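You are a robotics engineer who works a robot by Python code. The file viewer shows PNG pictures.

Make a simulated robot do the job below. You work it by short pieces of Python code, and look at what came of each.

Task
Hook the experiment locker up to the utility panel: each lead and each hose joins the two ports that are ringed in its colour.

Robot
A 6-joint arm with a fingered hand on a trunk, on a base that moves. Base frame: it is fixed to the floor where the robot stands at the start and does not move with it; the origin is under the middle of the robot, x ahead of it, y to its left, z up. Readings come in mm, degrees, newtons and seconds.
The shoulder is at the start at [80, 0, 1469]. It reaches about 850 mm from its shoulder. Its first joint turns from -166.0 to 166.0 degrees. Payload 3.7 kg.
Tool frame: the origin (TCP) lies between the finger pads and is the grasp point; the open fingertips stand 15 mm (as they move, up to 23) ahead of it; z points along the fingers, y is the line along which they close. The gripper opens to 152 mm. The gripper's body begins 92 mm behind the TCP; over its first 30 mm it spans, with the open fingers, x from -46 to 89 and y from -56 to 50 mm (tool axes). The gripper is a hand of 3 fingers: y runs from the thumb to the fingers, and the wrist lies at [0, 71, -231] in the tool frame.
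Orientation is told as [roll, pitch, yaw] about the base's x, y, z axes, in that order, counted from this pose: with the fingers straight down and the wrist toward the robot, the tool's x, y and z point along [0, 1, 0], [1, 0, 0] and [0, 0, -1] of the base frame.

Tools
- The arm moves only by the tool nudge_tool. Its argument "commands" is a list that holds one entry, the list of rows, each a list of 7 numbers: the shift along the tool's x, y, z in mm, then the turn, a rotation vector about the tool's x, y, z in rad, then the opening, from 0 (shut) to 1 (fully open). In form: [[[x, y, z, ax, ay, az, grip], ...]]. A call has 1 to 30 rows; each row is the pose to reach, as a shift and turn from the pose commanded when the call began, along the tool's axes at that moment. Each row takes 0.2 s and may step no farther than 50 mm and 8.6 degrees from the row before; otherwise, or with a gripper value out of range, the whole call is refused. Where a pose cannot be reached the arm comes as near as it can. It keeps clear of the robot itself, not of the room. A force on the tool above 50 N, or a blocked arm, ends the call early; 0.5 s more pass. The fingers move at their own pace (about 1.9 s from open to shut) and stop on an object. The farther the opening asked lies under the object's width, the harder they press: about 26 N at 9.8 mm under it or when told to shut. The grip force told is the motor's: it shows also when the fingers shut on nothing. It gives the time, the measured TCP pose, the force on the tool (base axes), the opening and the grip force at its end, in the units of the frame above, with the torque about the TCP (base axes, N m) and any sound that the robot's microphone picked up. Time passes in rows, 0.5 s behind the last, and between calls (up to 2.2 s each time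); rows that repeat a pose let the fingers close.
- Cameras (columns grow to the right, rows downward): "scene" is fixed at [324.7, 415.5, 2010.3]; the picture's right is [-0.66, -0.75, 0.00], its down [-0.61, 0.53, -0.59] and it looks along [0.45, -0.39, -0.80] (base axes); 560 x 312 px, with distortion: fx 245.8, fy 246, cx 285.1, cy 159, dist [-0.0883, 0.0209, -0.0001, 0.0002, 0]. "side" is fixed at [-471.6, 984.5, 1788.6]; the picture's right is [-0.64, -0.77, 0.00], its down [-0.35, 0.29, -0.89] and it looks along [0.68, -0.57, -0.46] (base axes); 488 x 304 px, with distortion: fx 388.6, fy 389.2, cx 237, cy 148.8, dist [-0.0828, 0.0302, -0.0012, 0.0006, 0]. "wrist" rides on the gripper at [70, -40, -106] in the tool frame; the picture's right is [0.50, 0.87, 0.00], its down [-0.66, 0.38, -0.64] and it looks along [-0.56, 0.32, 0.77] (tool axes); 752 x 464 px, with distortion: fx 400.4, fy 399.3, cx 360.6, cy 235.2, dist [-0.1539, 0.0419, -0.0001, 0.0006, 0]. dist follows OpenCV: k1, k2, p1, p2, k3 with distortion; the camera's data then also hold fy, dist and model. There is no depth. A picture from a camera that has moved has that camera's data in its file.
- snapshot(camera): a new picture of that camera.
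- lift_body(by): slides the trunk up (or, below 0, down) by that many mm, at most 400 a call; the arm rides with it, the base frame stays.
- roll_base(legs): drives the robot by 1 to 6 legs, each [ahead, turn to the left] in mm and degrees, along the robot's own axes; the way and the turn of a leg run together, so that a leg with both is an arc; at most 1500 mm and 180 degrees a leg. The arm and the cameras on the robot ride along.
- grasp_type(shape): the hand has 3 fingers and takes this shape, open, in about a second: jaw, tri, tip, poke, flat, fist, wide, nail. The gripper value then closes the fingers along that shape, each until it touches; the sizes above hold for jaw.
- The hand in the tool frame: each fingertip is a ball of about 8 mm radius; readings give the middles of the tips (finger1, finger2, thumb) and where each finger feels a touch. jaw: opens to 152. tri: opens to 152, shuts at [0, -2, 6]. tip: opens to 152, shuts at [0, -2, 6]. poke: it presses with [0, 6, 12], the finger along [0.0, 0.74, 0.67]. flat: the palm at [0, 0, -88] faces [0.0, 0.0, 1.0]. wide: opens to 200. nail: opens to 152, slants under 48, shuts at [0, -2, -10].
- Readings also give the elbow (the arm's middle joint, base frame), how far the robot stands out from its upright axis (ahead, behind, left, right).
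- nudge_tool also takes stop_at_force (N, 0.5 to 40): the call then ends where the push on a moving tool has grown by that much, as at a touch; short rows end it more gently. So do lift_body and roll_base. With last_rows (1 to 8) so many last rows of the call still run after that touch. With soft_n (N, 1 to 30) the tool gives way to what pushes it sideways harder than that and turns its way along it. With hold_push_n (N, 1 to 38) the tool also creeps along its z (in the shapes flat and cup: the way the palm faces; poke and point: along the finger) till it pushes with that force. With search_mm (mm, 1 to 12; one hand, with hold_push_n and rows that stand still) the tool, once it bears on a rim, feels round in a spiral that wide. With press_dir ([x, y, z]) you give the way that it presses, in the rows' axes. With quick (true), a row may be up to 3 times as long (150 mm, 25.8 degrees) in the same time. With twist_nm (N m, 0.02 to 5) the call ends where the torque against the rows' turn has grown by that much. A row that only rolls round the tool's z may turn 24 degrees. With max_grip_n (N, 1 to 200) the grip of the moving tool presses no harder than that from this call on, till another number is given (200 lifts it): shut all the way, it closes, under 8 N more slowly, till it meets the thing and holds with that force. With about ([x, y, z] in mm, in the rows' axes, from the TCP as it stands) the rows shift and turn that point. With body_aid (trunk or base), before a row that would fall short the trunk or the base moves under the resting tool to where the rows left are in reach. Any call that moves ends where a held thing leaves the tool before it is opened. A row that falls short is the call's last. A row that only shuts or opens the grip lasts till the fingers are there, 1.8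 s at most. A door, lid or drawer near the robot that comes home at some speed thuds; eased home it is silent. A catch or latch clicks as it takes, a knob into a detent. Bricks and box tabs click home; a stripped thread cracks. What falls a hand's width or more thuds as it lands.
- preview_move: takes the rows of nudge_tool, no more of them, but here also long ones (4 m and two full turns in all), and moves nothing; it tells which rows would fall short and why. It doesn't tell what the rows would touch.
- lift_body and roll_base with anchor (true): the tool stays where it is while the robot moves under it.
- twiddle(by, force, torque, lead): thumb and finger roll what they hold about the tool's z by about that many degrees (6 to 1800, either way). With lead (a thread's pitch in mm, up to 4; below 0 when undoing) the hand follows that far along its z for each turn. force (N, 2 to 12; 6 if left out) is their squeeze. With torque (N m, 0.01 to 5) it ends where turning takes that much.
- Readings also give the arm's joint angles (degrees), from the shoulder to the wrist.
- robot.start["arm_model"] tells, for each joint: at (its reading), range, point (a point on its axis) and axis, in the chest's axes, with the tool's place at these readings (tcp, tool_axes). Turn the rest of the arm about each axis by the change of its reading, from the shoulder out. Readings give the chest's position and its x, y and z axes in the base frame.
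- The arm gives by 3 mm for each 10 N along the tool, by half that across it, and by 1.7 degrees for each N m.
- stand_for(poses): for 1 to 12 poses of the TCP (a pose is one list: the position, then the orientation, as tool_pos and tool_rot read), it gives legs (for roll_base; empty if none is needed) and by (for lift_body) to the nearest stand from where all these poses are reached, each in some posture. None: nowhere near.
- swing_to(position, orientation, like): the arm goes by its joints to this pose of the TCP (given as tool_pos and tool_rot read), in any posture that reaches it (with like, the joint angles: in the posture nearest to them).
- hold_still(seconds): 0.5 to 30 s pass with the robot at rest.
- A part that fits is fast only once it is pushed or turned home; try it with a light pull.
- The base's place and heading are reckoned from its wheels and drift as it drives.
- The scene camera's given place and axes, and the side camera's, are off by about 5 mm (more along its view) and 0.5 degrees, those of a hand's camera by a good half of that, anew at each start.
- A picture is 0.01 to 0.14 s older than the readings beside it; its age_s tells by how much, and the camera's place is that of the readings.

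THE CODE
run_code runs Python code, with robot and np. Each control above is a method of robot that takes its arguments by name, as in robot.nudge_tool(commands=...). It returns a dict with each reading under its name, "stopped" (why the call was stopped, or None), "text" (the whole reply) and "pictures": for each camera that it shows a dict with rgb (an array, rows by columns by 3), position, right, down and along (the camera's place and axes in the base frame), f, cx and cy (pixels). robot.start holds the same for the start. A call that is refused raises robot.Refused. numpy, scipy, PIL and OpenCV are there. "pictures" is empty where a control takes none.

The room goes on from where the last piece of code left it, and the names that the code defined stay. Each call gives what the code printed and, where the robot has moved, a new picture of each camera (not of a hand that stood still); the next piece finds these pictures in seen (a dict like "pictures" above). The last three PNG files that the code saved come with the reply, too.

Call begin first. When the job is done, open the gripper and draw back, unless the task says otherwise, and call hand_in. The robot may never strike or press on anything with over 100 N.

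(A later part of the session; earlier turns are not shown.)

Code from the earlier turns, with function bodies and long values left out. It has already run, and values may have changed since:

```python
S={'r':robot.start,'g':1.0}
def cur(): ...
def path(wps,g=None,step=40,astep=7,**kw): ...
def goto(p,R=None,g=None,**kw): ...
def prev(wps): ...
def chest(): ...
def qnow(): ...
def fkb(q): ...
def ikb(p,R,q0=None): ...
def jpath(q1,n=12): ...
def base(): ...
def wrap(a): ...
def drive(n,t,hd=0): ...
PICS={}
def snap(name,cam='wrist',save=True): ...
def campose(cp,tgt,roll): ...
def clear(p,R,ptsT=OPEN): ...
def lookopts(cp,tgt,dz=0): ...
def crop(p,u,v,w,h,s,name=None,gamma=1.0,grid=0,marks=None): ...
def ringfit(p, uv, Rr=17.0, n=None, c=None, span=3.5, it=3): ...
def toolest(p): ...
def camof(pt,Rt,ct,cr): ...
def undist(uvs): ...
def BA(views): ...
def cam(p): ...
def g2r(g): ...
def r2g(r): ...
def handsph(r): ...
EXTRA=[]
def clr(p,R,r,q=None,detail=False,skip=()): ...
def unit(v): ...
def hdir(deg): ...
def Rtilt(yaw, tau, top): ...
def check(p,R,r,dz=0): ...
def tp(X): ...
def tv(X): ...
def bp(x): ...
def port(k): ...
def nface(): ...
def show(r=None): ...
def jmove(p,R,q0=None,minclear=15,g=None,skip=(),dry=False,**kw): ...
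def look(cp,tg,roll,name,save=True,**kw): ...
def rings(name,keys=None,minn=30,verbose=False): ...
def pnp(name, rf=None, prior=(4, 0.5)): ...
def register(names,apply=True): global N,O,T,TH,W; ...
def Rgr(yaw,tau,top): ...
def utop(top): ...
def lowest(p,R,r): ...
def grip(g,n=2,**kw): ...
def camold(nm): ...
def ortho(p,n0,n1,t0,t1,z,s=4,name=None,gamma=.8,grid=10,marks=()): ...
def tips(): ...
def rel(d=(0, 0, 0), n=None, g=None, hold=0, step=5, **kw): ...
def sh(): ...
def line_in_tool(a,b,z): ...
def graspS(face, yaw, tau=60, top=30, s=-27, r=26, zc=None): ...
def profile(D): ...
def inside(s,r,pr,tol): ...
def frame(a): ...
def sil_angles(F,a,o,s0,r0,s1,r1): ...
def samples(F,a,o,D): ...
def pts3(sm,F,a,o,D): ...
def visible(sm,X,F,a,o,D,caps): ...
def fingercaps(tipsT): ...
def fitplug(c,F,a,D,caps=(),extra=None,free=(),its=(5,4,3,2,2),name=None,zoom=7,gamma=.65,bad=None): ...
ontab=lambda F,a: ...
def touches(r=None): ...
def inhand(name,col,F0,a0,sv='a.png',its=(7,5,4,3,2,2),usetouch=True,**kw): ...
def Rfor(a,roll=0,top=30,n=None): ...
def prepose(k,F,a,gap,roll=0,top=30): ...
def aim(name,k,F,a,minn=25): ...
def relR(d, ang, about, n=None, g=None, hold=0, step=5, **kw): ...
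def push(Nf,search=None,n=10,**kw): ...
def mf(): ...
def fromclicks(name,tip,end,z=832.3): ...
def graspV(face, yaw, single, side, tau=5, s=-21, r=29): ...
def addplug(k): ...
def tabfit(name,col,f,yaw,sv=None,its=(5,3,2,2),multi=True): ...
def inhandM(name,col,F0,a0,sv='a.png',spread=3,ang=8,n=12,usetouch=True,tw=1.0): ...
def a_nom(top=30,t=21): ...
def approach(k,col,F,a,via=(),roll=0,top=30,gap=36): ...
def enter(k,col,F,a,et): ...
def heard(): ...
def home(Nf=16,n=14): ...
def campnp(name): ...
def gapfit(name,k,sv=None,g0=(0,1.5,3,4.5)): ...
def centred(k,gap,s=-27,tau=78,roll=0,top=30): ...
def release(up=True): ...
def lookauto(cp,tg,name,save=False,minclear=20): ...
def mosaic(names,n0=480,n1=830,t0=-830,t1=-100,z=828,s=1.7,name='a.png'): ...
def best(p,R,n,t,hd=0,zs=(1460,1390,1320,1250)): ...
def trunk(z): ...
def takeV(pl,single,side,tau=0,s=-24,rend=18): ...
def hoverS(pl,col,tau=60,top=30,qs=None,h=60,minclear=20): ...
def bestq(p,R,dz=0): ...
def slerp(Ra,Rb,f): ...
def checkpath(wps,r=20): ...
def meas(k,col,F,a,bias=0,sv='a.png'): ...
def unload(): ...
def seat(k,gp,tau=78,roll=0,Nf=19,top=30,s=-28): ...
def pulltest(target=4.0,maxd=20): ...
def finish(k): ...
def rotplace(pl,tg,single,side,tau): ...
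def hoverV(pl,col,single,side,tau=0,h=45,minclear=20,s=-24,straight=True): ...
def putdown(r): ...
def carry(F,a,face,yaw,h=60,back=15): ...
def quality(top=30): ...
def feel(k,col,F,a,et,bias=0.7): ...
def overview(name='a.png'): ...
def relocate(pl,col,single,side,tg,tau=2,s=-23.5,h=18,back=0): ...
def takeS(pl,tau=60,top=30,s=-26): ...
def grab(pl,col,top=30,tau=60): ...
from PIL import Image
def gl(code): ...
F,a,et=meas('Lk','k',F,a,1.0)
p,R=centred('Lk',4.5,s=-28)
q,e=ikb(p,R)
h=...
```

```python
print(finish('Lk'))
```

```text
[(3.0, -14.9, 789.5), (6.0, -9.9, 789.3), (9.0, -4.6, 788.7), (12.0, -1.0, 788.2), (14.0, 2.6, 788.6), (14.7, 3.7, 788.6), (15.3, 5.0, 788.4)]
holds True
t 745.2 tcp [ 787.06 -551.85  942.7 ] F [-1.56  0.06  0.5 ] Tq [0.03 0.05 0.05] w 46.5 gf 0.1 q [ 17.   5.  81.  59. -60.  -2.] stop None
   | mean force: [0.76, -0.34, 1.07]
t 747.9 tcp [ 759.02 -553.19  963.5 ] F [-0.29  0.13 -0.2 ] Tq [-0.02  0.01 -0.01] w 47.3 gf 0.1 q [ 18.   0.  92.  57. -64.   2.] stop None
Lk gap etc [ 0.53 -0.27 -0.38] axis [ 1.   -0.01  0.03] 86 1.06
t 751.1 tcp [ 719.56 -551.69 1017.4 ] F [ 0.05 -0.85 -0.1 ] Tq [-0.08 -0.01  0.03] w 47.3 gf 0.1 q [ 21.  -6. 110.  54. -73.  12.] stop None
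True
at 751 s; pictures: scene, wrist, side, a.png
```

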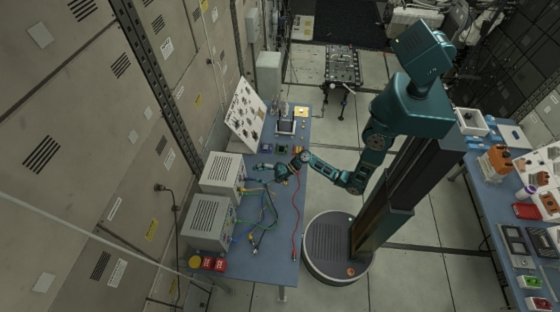

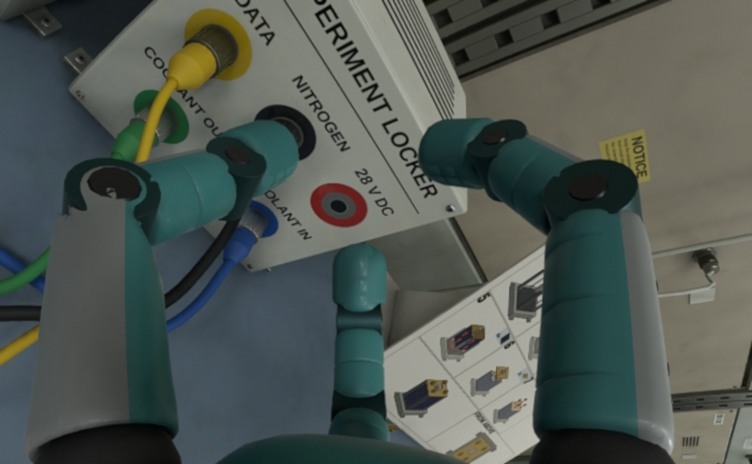

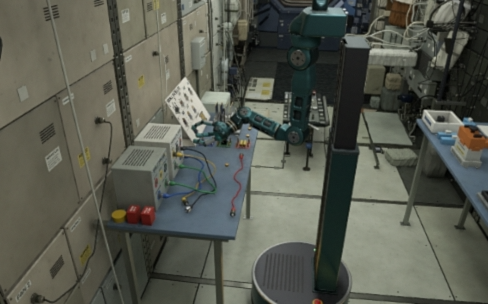

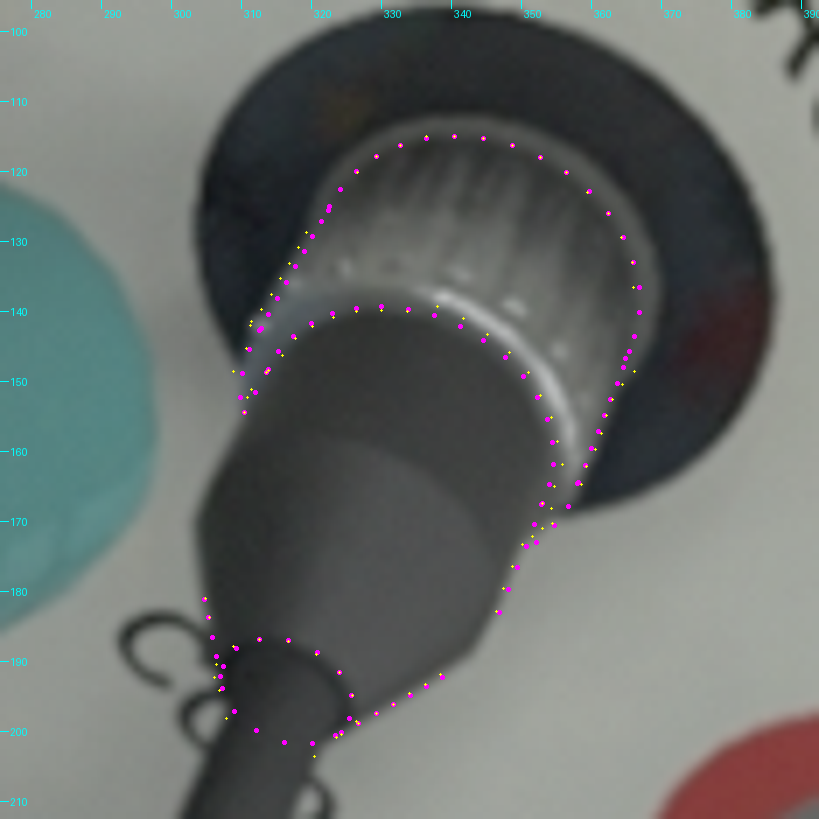

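```python
overview()
Image.fromarray(np.array(PICS['o1']['rgb']).astype(np.uint8)).resize((1504,928),Image.LANCZOS).save('b.png')
```

```text
t 757.3 tcp [ 613.35 -248.14  987.8 ] F [ 0.6  -0.53  0.3 ] Tq [-0.02  0.04 -0.02] w 151.3 gf 0.1 q [-23.  -3. 114.  56. -69.  78.] stop None
t 759.1 tcp [ 625.11 -439.2   987.1 ] F [-0.31  0.41  0.2 ] Tq [ 0.01  0.04 -0.03] w 151.3 gf 0.1 q [  7. -17. 124.  62. -66.  74.] stop None
t 761.0 tcp [ 609.5  -642.53  978.6 ] F [-0.48  0.97 -0.5 ] Tq [-0.02  0.01  0.02] w 151.3 gf 0.0 q [ 42. -16. 121.  66. -70.  74.] stop None
at 761 s; pictures: scene, wrist, side, a.png, b.png
```

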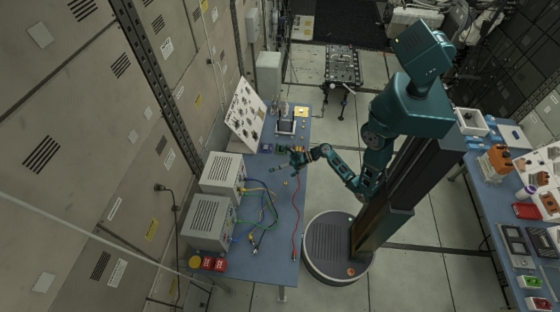

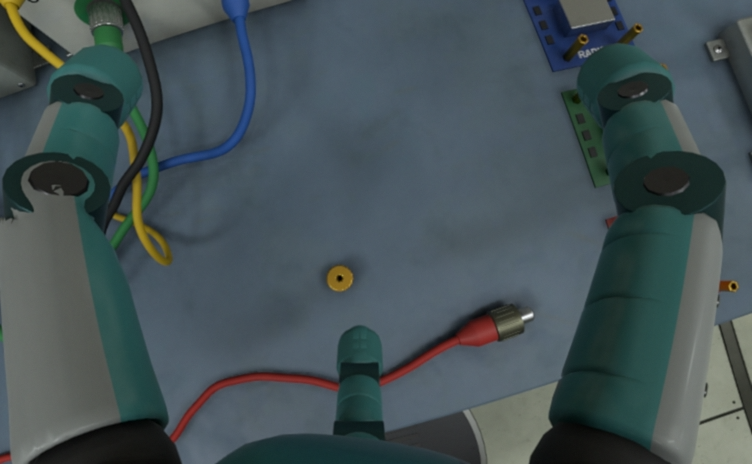

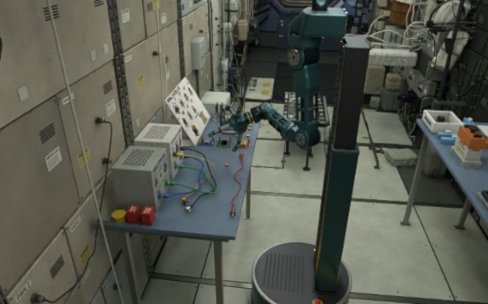

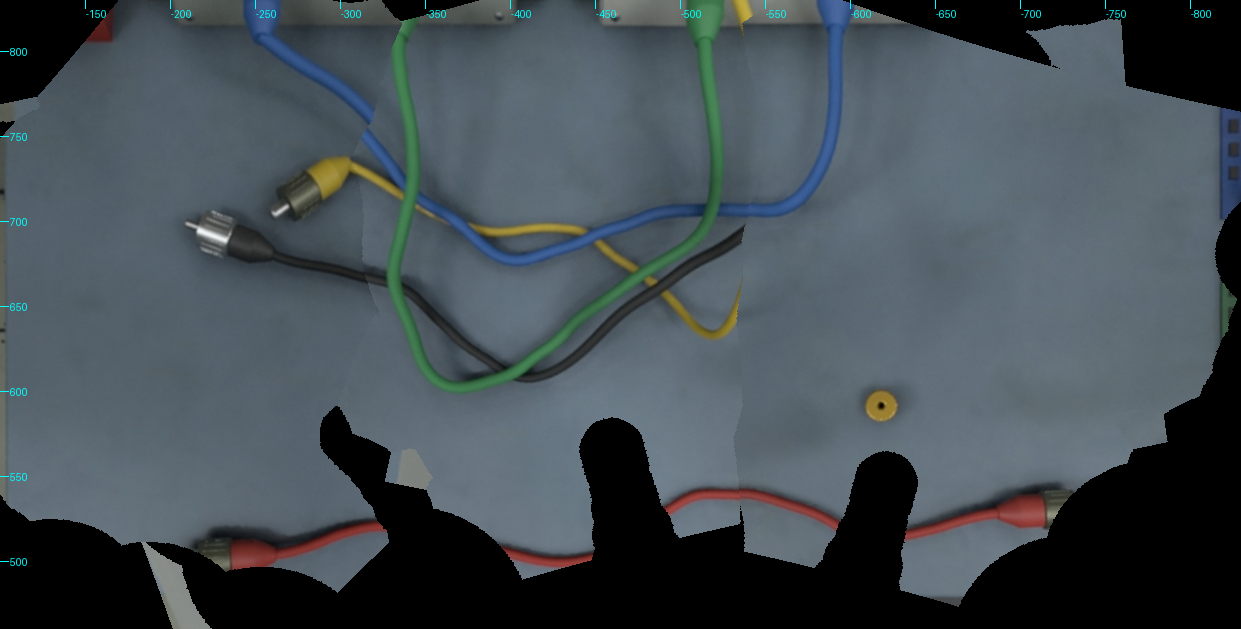

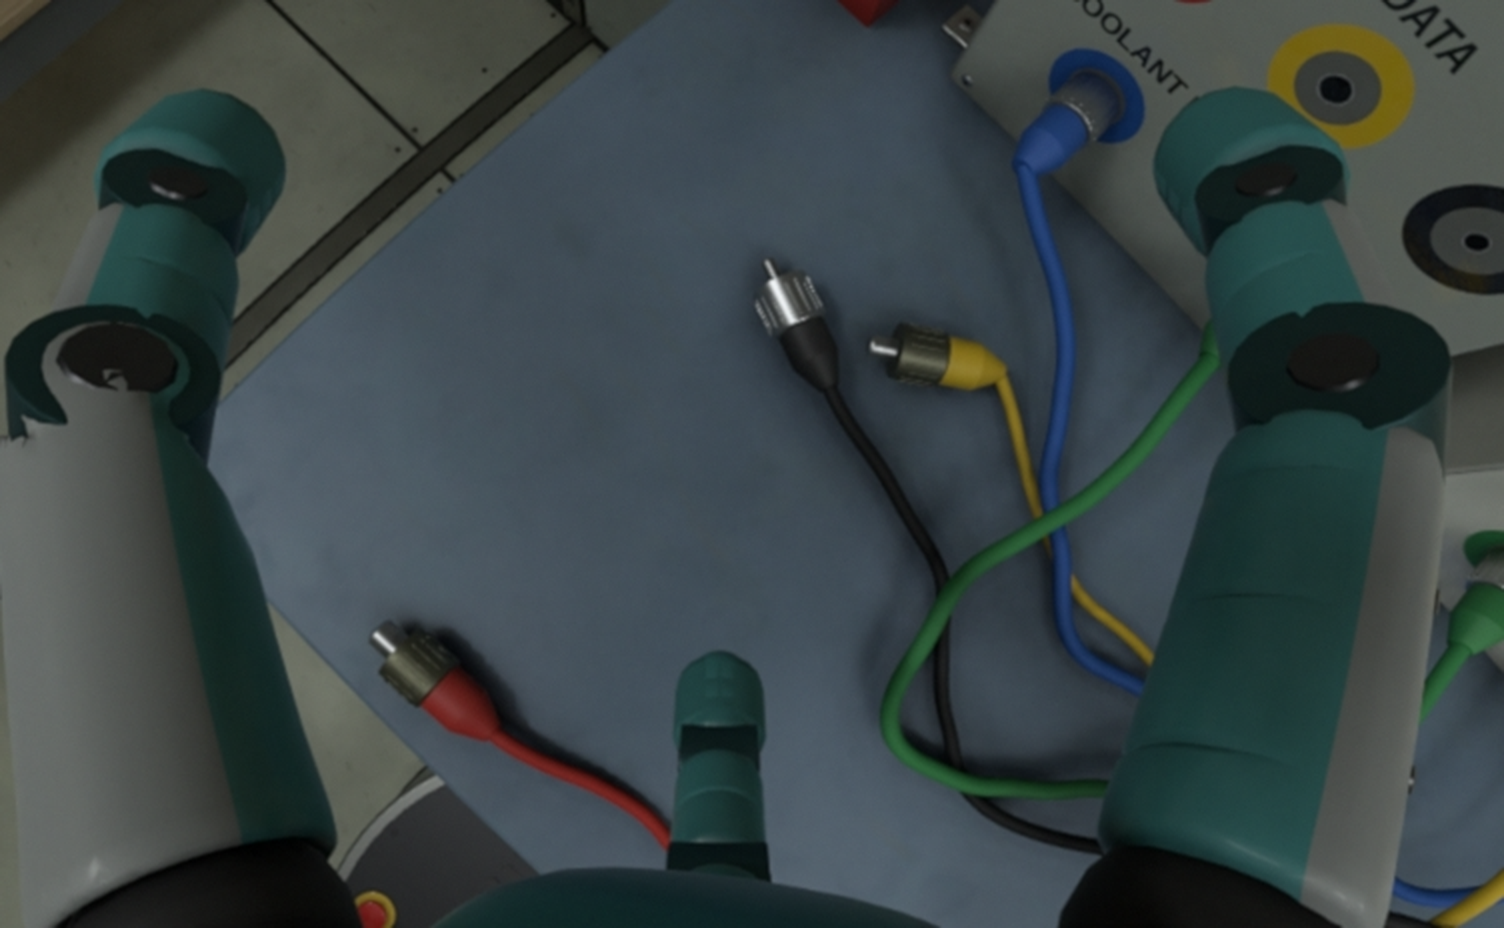

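```python
KL=tabfit('o1','k',*fromclicks('o1',(384,130),(415,195)),'a.png')
YL=tabfit('o1','y',*fromclicks('o1',(435,173),(501,186)),'b.png')
RL=tabfit('o1','r',*fromclicks('o1',(189,313),(248,367)),'c.png')
def tmpobs(name,pl):
    d=np.array([np.cos(np.radians(pl[1])),np.sin(np.radians(pl[1]))])
    for s_,r_ in((6,5),(-9,12),(-26,10),(-39,6)): EXTRA.append((name,np.r_[pl[0]+s_*d,832.5],r_))
def rmobs(name): EXTRA[:]=[e for e in EXTRA if e[0]!=name]
tmpobs('YL',YL);tmpobs('RL',RL)
for single in (30,150,270):
  for side in (1,-1):
    A,B=rotplace(KL,((620,-212),52),single,side,2);print(single,side,bestq(*A),bestq(*B),clr(*A,28,detail=True),clr(*B,28,detail=True))
for tg in [((620,-212),58),((620,-212),66),((630,-212),58),((630,-200),50)]:
    p,R=graspS(*tg,tau=60,top=30,r=27);print(tg,bestq(p,R),clr(p,R,27,detail=True))
```

```text
len 54.71830626996736
k [ 694.23 -219.9   832.15] 68.2 pitch -2.8 100 0.82
len 53.349158454476125
y [ 707.43 -268.23  832.09] 125.4 pitch 1.6 78 0.84
len 56.422395879376815
r [ 502.62 -218.05  832.27] 93.0 pitch 1.0 105 0.76
30 1 None None {'table': (-1.0, 8), 'YL': (-3.6, 25)} {'table': (-1.0, 8)}
30 -1 (43, [-27, 35, 45, 39, -69, 97]) (46, [-36, 18, 74, 29, -65, 126]) {'table': (-1.0, 17), 'Ub': (33.2, 3), 'YL': (3.0, 7)} {'table': (-1.0, 17), 'RL': (39.4, 14)}
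150 1 None (18, [-44, 15, 78, -18, -56, -154]) {'table': (-1.0, 17), 'util': (28.6, 44), 'YL': (-3.6, 7)} {'table': (-1.0, 17)}
150 -1 None None {'table': (-1.0, 8), 'Ub': (33.2, 12), 'YL': (3.0, 16)} {'table': (-1.0, 8), 'RL': (39.4, 23)}
270 1 None (20, [-32, 34, 48, 35, -95, 69]) {'table': (-1.0, 26), 'util': (33.8, 48), 'YL': (-3.6, 16)} {'table': (-1.0, 26)}
270 -1 (46, [-42, 33, 48, -41, -65, -104]) (29, [-51, 27, 59, -42, -86, -88]) {'table': (-1.0, 8), 'Ub': (33.2, 21), 'YL': (3.0, 25)} {'table': (-1.0, 8), 'RL': (39.4, 5)}
((620, -212), 58) (33, [-19, 5, 75, 49, -82, -7]) {'table': (-0.4, 15), 'RL': (18.4, 21)}
((620, -212), 66) (26, [-16, 10, 68, 48, -89, -15]) {'table': (-0.4, 15), 'RL': (26.8, 21)}
((630, -212), 58) (33, [-18, 7, 73, 49, -82, -8]) {'table': (-0.4, 15), 'RL': (28.0, 21)}
((630, -200), 50) (42, [-24, 4, 77, 49, -73, 2]) {'table': (-0.4, 15), 'RL': (22.1, 21)}
at 761 s; pictures: a.png, b.png, c.png
```

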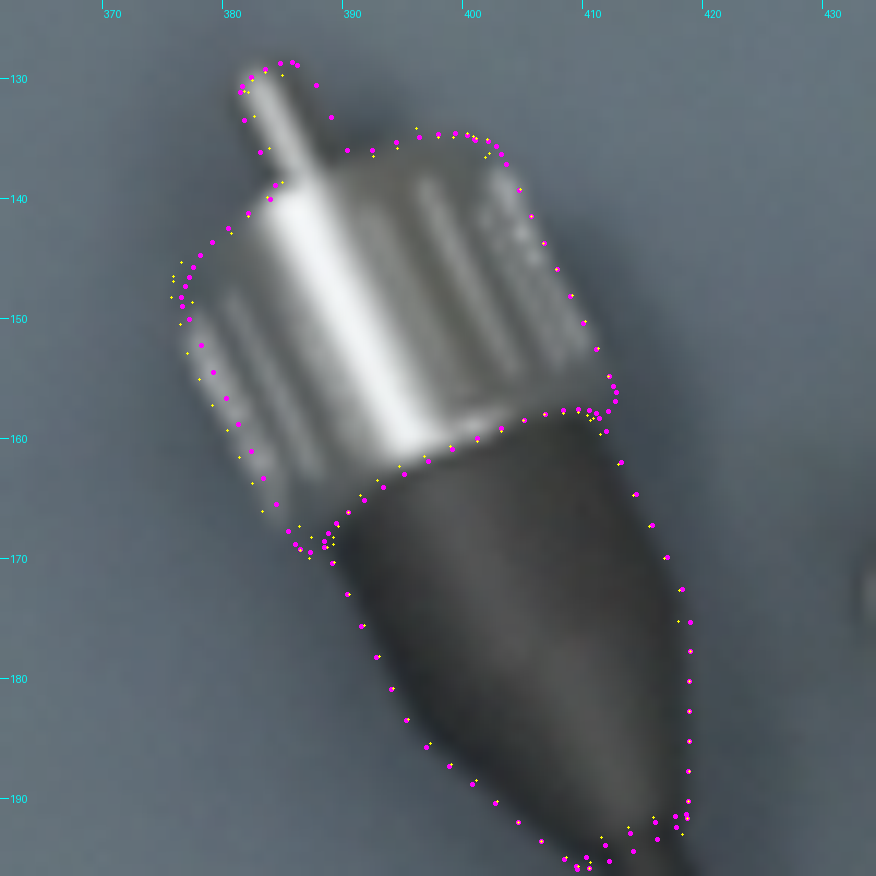

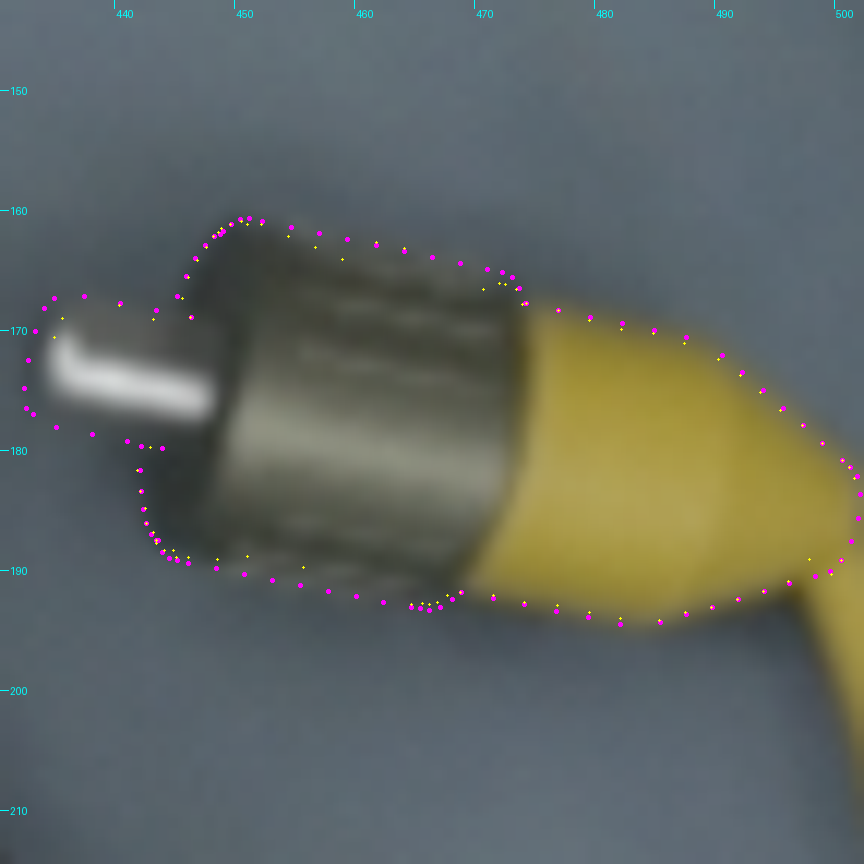

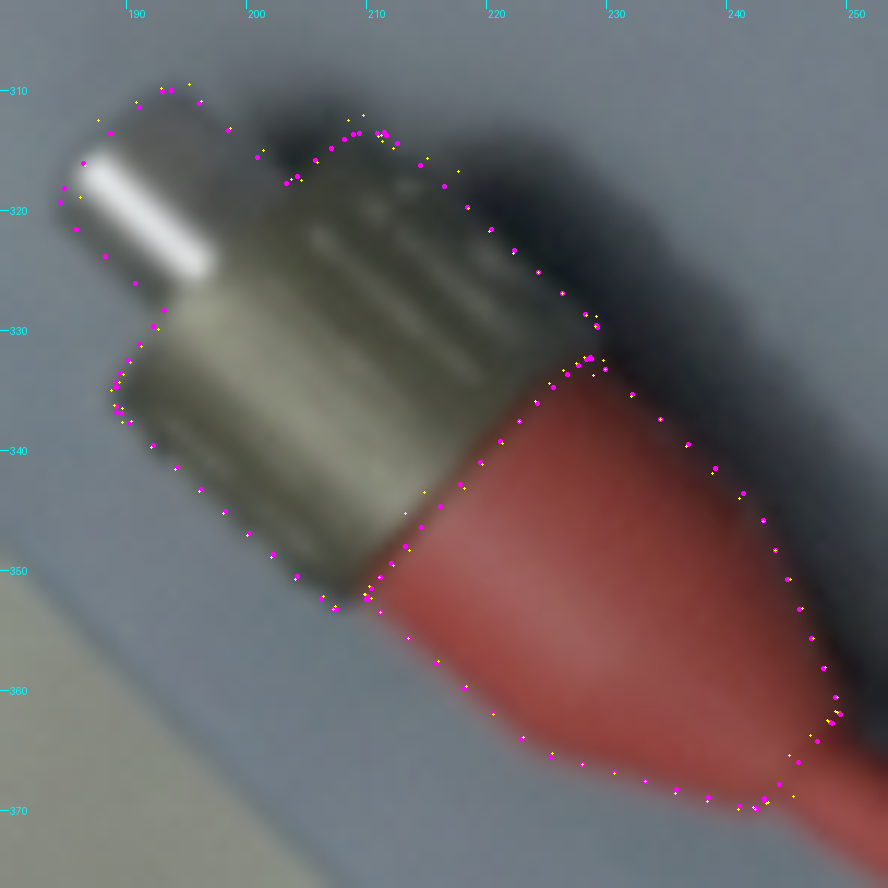

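```python
grip(r2g(28))
pl=hoverV(KL,'k',30,-1,tau=2,h=60,straight=False,minclear=15);print(pl)
```

```text
grasp (44, [-27, 34, 46, 39, -70, 97]) (33, [-27, 32, 64, 37, -82, 107]) {'table': (-1.0, 17), 'Ub': (34.5, 3), 'YL': (0.1, 8)}
t 767.0 tcp [ 679.06 -242.68  895.6 ] F [ 0.4  -0.76  0.2 ] Tq [ 0.01 -0.02 -0.01] w 38.6 gf 0.0 q [-27.  31.  64.  37. -82. 106.] stop None
t 768.2 tcp [ 681.99 -238.05  862.6 ] F [-0.21 -1.29 -0.3 ] Tq [0.01 0.01 0.03] w 39.2 gf 0.2 q [-27.  33.  53.  38. -74. 101.] stop None
k [ 690.33 -223.22  832.3 ] 71.3 pitch -0.2 5 0.77
(array([ 690.33, -223.22]), np.float64(71.32739932811485))
at 768 s; pictures: scene, wrist, side, a.png
```

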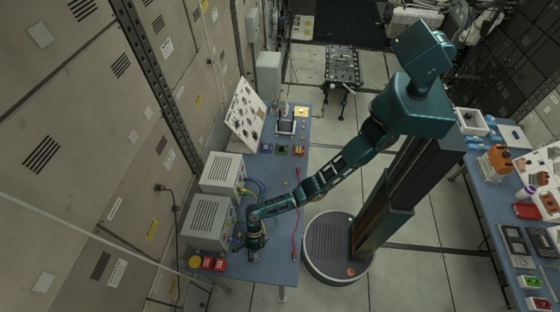

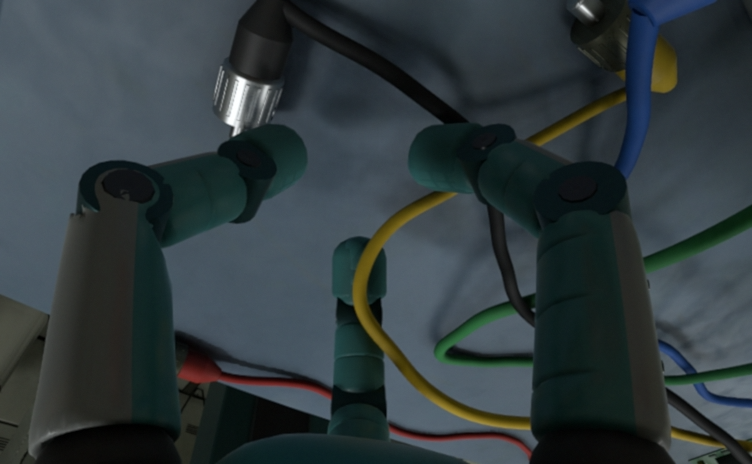

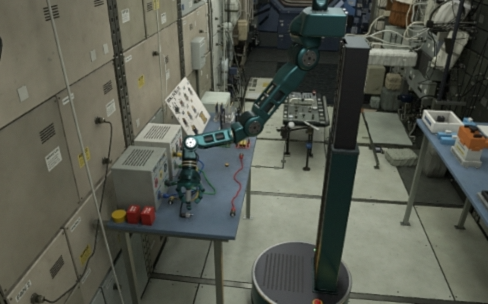

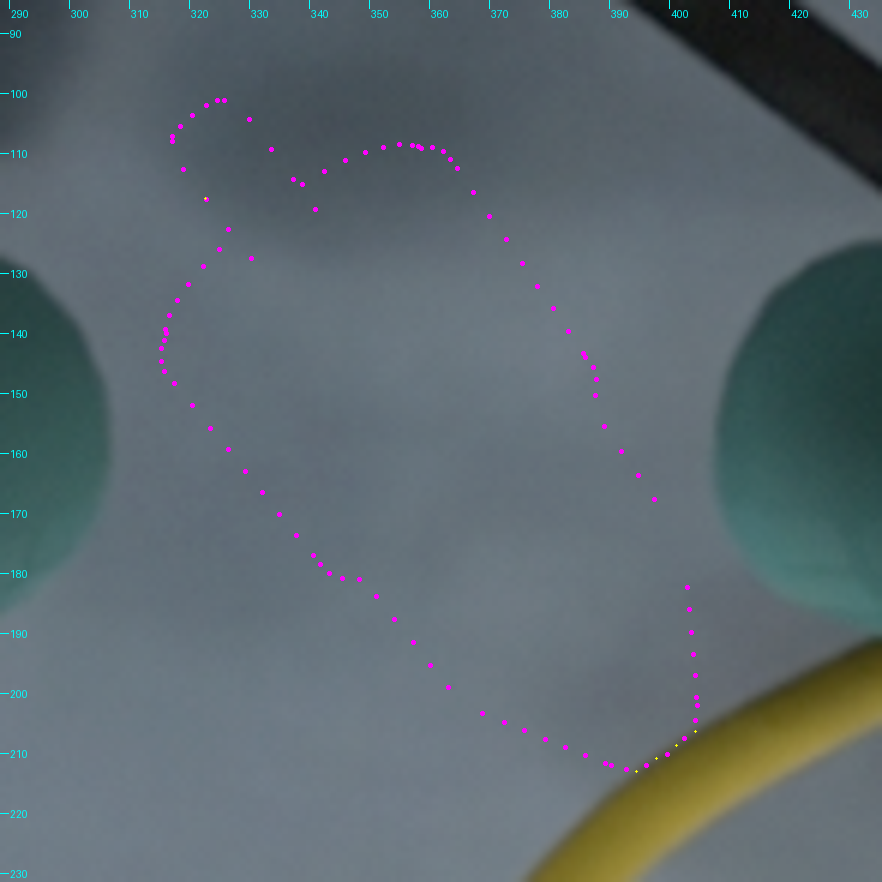

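```python
print(S['r']['text'])
for c,box,s_ in (('scene',(200,150,320,280),7),('side',(130,120,260,240),7)):
    r=robot.snapshot(camera=c)
    im=Image.fromarray(np.array(r['pictures'][c]['rgb']).astype(np.uint8)).crop(box)
    im.resize((im.width*s_,im.height*s_),Image.LANCZOS).save(c+'_big.png')
Image.fromarray(np.array(PICS['hv']['rgb']).astype(np.uint8)).resize((1504,928),Image.LANCZOS).save('b.png')
```

```text
time_s: 768.2
tool_pos: [668.2, 278.8, 862.6]
tool_rot: [1.6, -1.1, -39.8]
contact_force: [0.7, -1.1, -0.3]
ft_torque: [0.0, 0.02, 0.03]
gripper_width: 39.2
grip_force: 0.2
shape: jaw
fingertips: [[24.2, 13.9, 5.3], [-25.1, 14.4, 7.0], [-0.3, -28.8, 6.0]]
joint angles: [-27.3, 33.4, 0.0, 52.7, 37.9, -74.5, 100.9]
elbow: [617.0, -7.2, 1145.8]
joints allow a turn about the tool's z of: [50.0, -30.0]
trunk travel left (down, up): [-769.0, 71.0]
robot x, y, heading: [478.9, -265.2, 41.3]
stands out: [583.0, 268.0, 359.0, 304.0]
chest position: [479.5, -263.8, 1411.8]
chest axes: [[0.7542, 0.6566, 0.0], [-0.6566, 0.7542, 0.0], [0.0, 0.0, 1.0]]
at 768 s; pictures: scene_big.png, side_big.png, b.png
```

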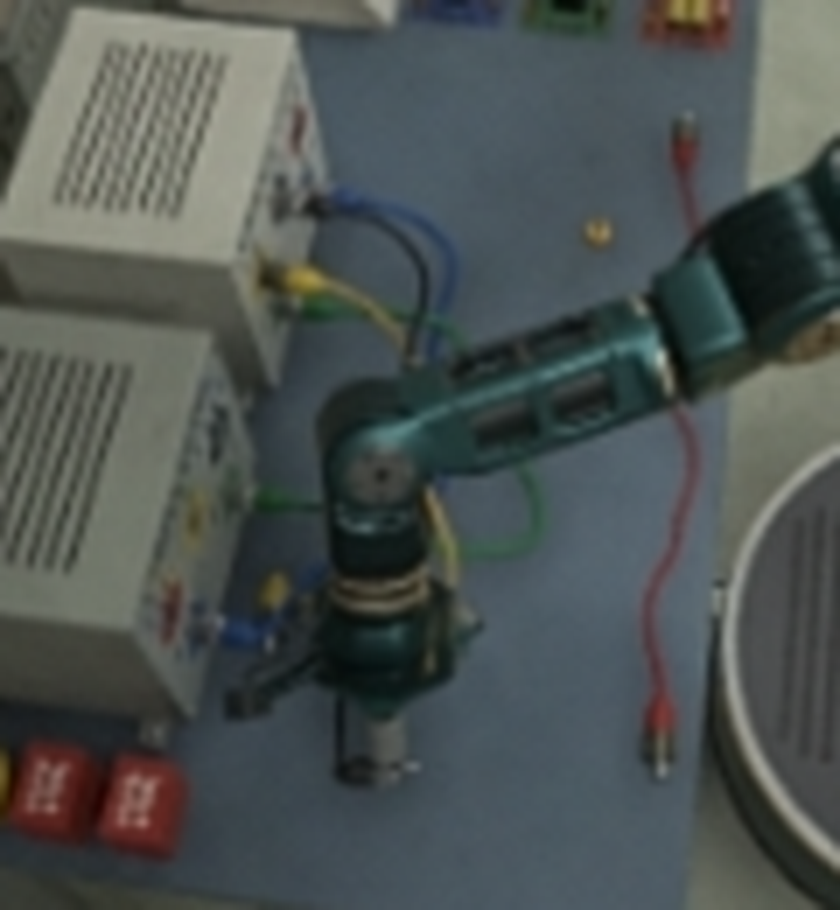

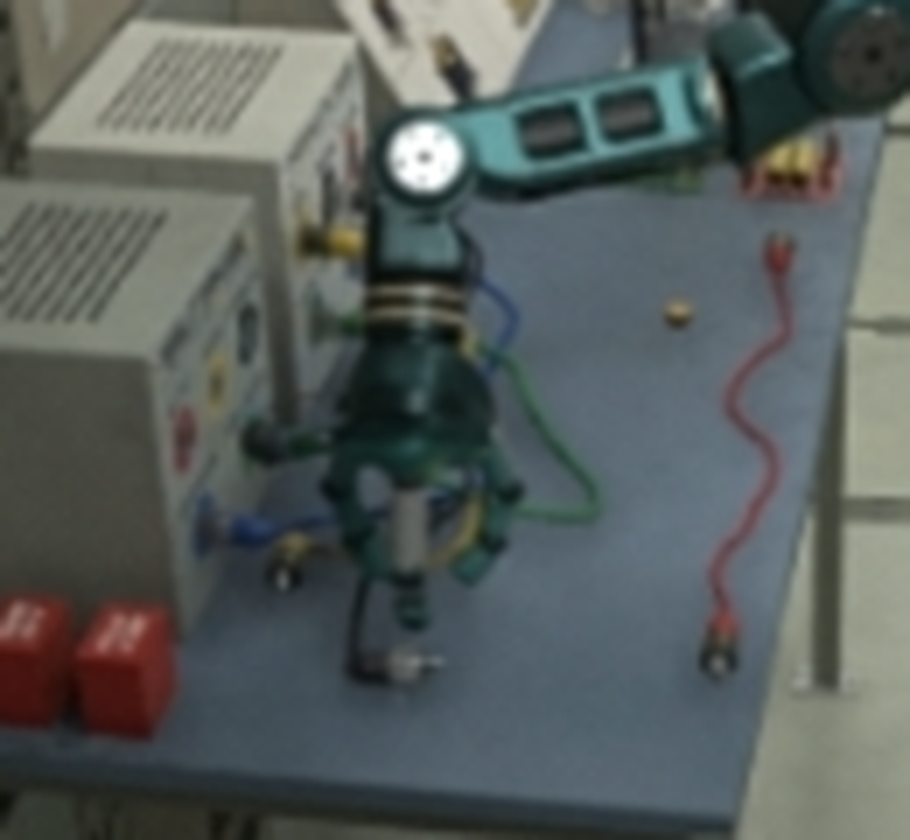

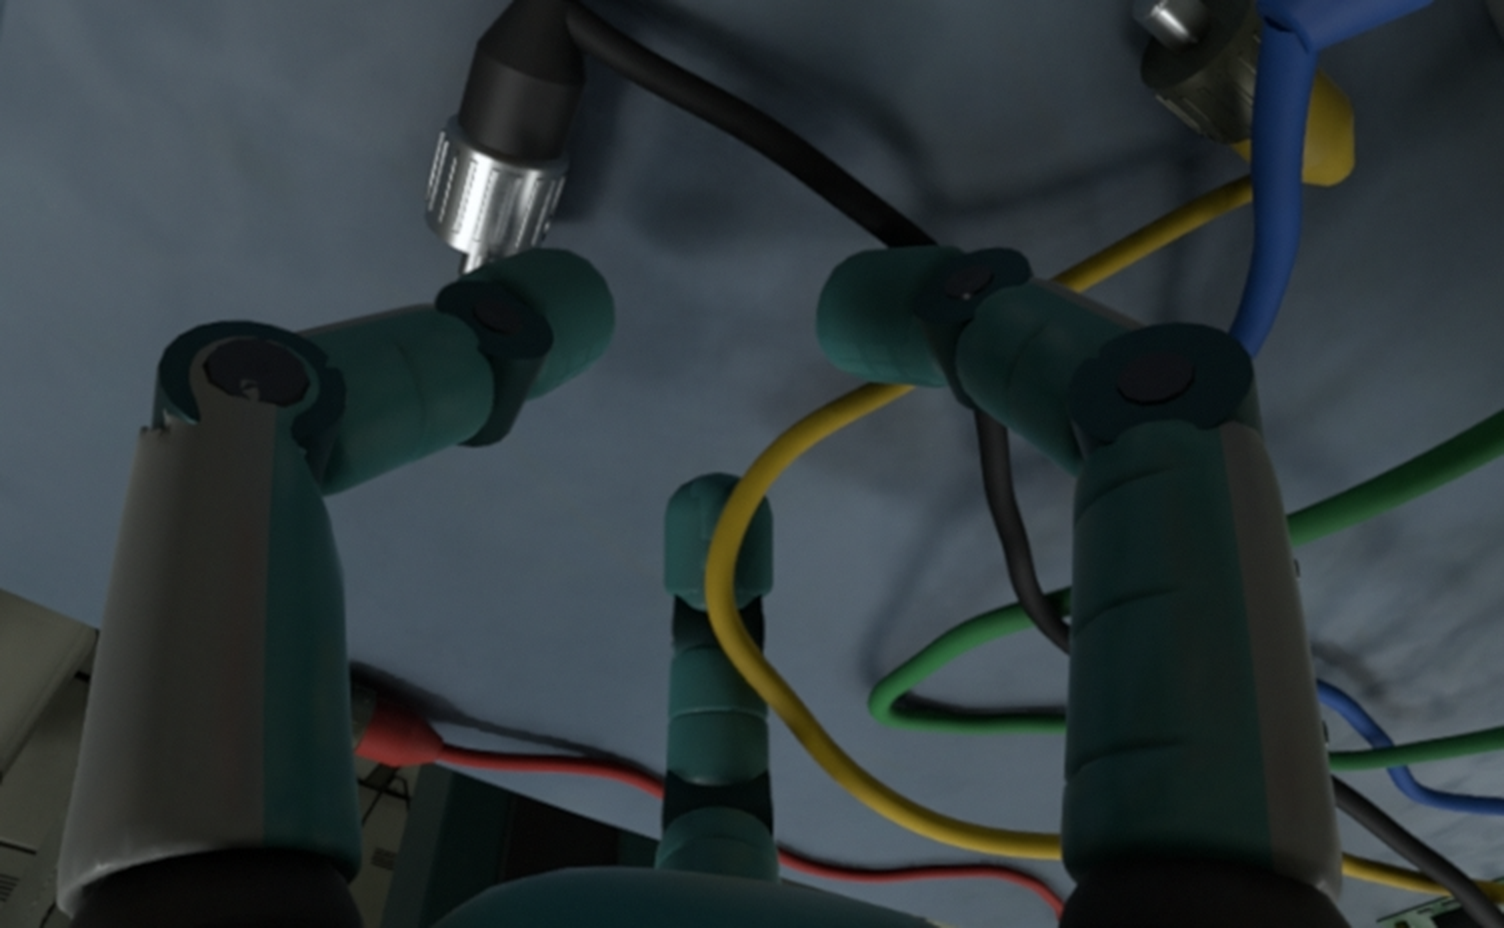

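```python
pc,Rcur=cur();d=tv(-Rcur[:,1]);print(d)
r=rel(d*28+[0,0,8],g=r2g(52),step=5,hold=3,stop_at_force=4);sh()
```

```text
[-0.15  0.99 -0.02]
t 770.2 tcp [ 678.4  -210.28  869.8 ] F [ 0.4 -0.9  0.4] Tq [ 0.   -0.03  0.  ] w 87.7 gf 0.1 q [-30.  36.  51.  37. -72. 104.] stop None
   | mean force: [-0.26, 0.22, -0.14]
   tips [[45.2, 26.2, 7.3], [-43.9, 26.1, 7.5], [-0.3, -52.0, 5.3]] z [864.27 861.58 863.5 ]
at 770 s; pictures: scene, wrist, side
```

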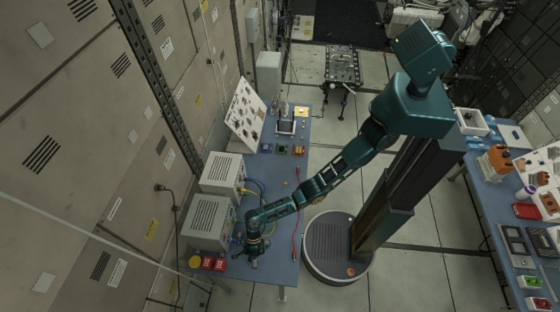

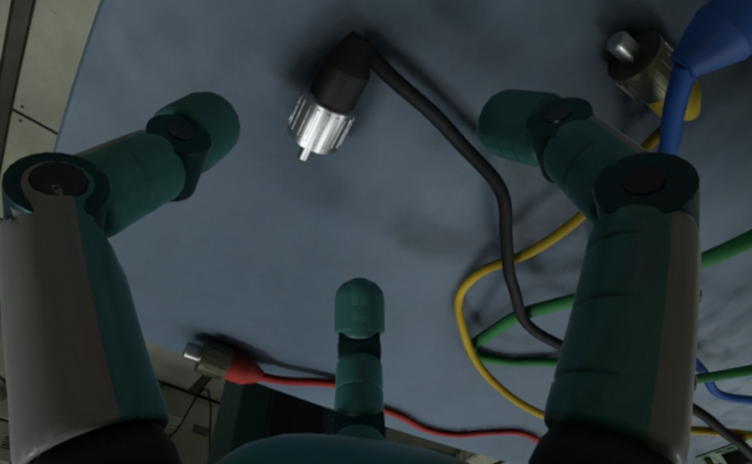

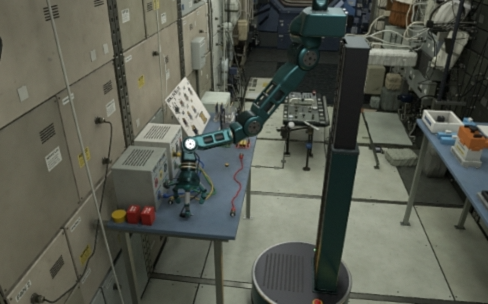

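```python
r=rel((-10,0,60),step=8,stop_at_force=4);show()
r=rel((-30,0,70),step=15,stop_at_force=4);show()
rmobs('YL')
overview()
Image.fromarray(np.array(PICS['o1']['rgb']).astype(np.uint8)).resize((1504,928),Image.LANCZOS).save('b.png')
Image.fromarray(np.array(PICS['o2']['rgb']).astype(np.uint8)).resize((1504,928),Image.LANCZOS).save('c.png')
```

```text
t 773.0 tcp [ 668.29 -210.62  929.5 ] F [ 0.3  -0.27 -0.5 ] Tq [-0.04  0.01  0.  ] w 87.7 gf 0.0 q [-31.  32.  69.  35. -85. 113.] stop None
t 776.5 tcp [ 638.57 -210.99 1000.9 ] F [ 0.06  0.22 -0.6 ] Tq [-0.    0.01  0.01] w 87.7 gf 0.1 q [-33.  31.  88.  35. -98. 125.] stop None
t 781.0 tcp [ 614.88 -247.49  988.6 ] F [ 0.18  0.51 -0.6 ] Tq [-0.02  0.03  0.02] w 149.9 gf 0.1 q [-32.  -8. 117.  42. -50.  93.] stop None
t 783.2 tcp [ 624.01 -438.62  985.8 ] F [-0.05  0.85  0.  ] Tq [-0.02  0.03  0.02] w 149.9 gf 0.1 q [  6. -17. 124.  61. -66.  75.] stop None
t 785.3 tcp [ 611.1  -643.29  976.6 ] F [ 0.64 -1.24 -0.5 ] Tq [-0.02 -0.04 -0.01] w 149.9 gf 0.0 q [ 42. -16. 121.  66. -70.  74.] stop None
at 785 s; pictures: scene, wrist, side, a.png, b.png, c.png
```

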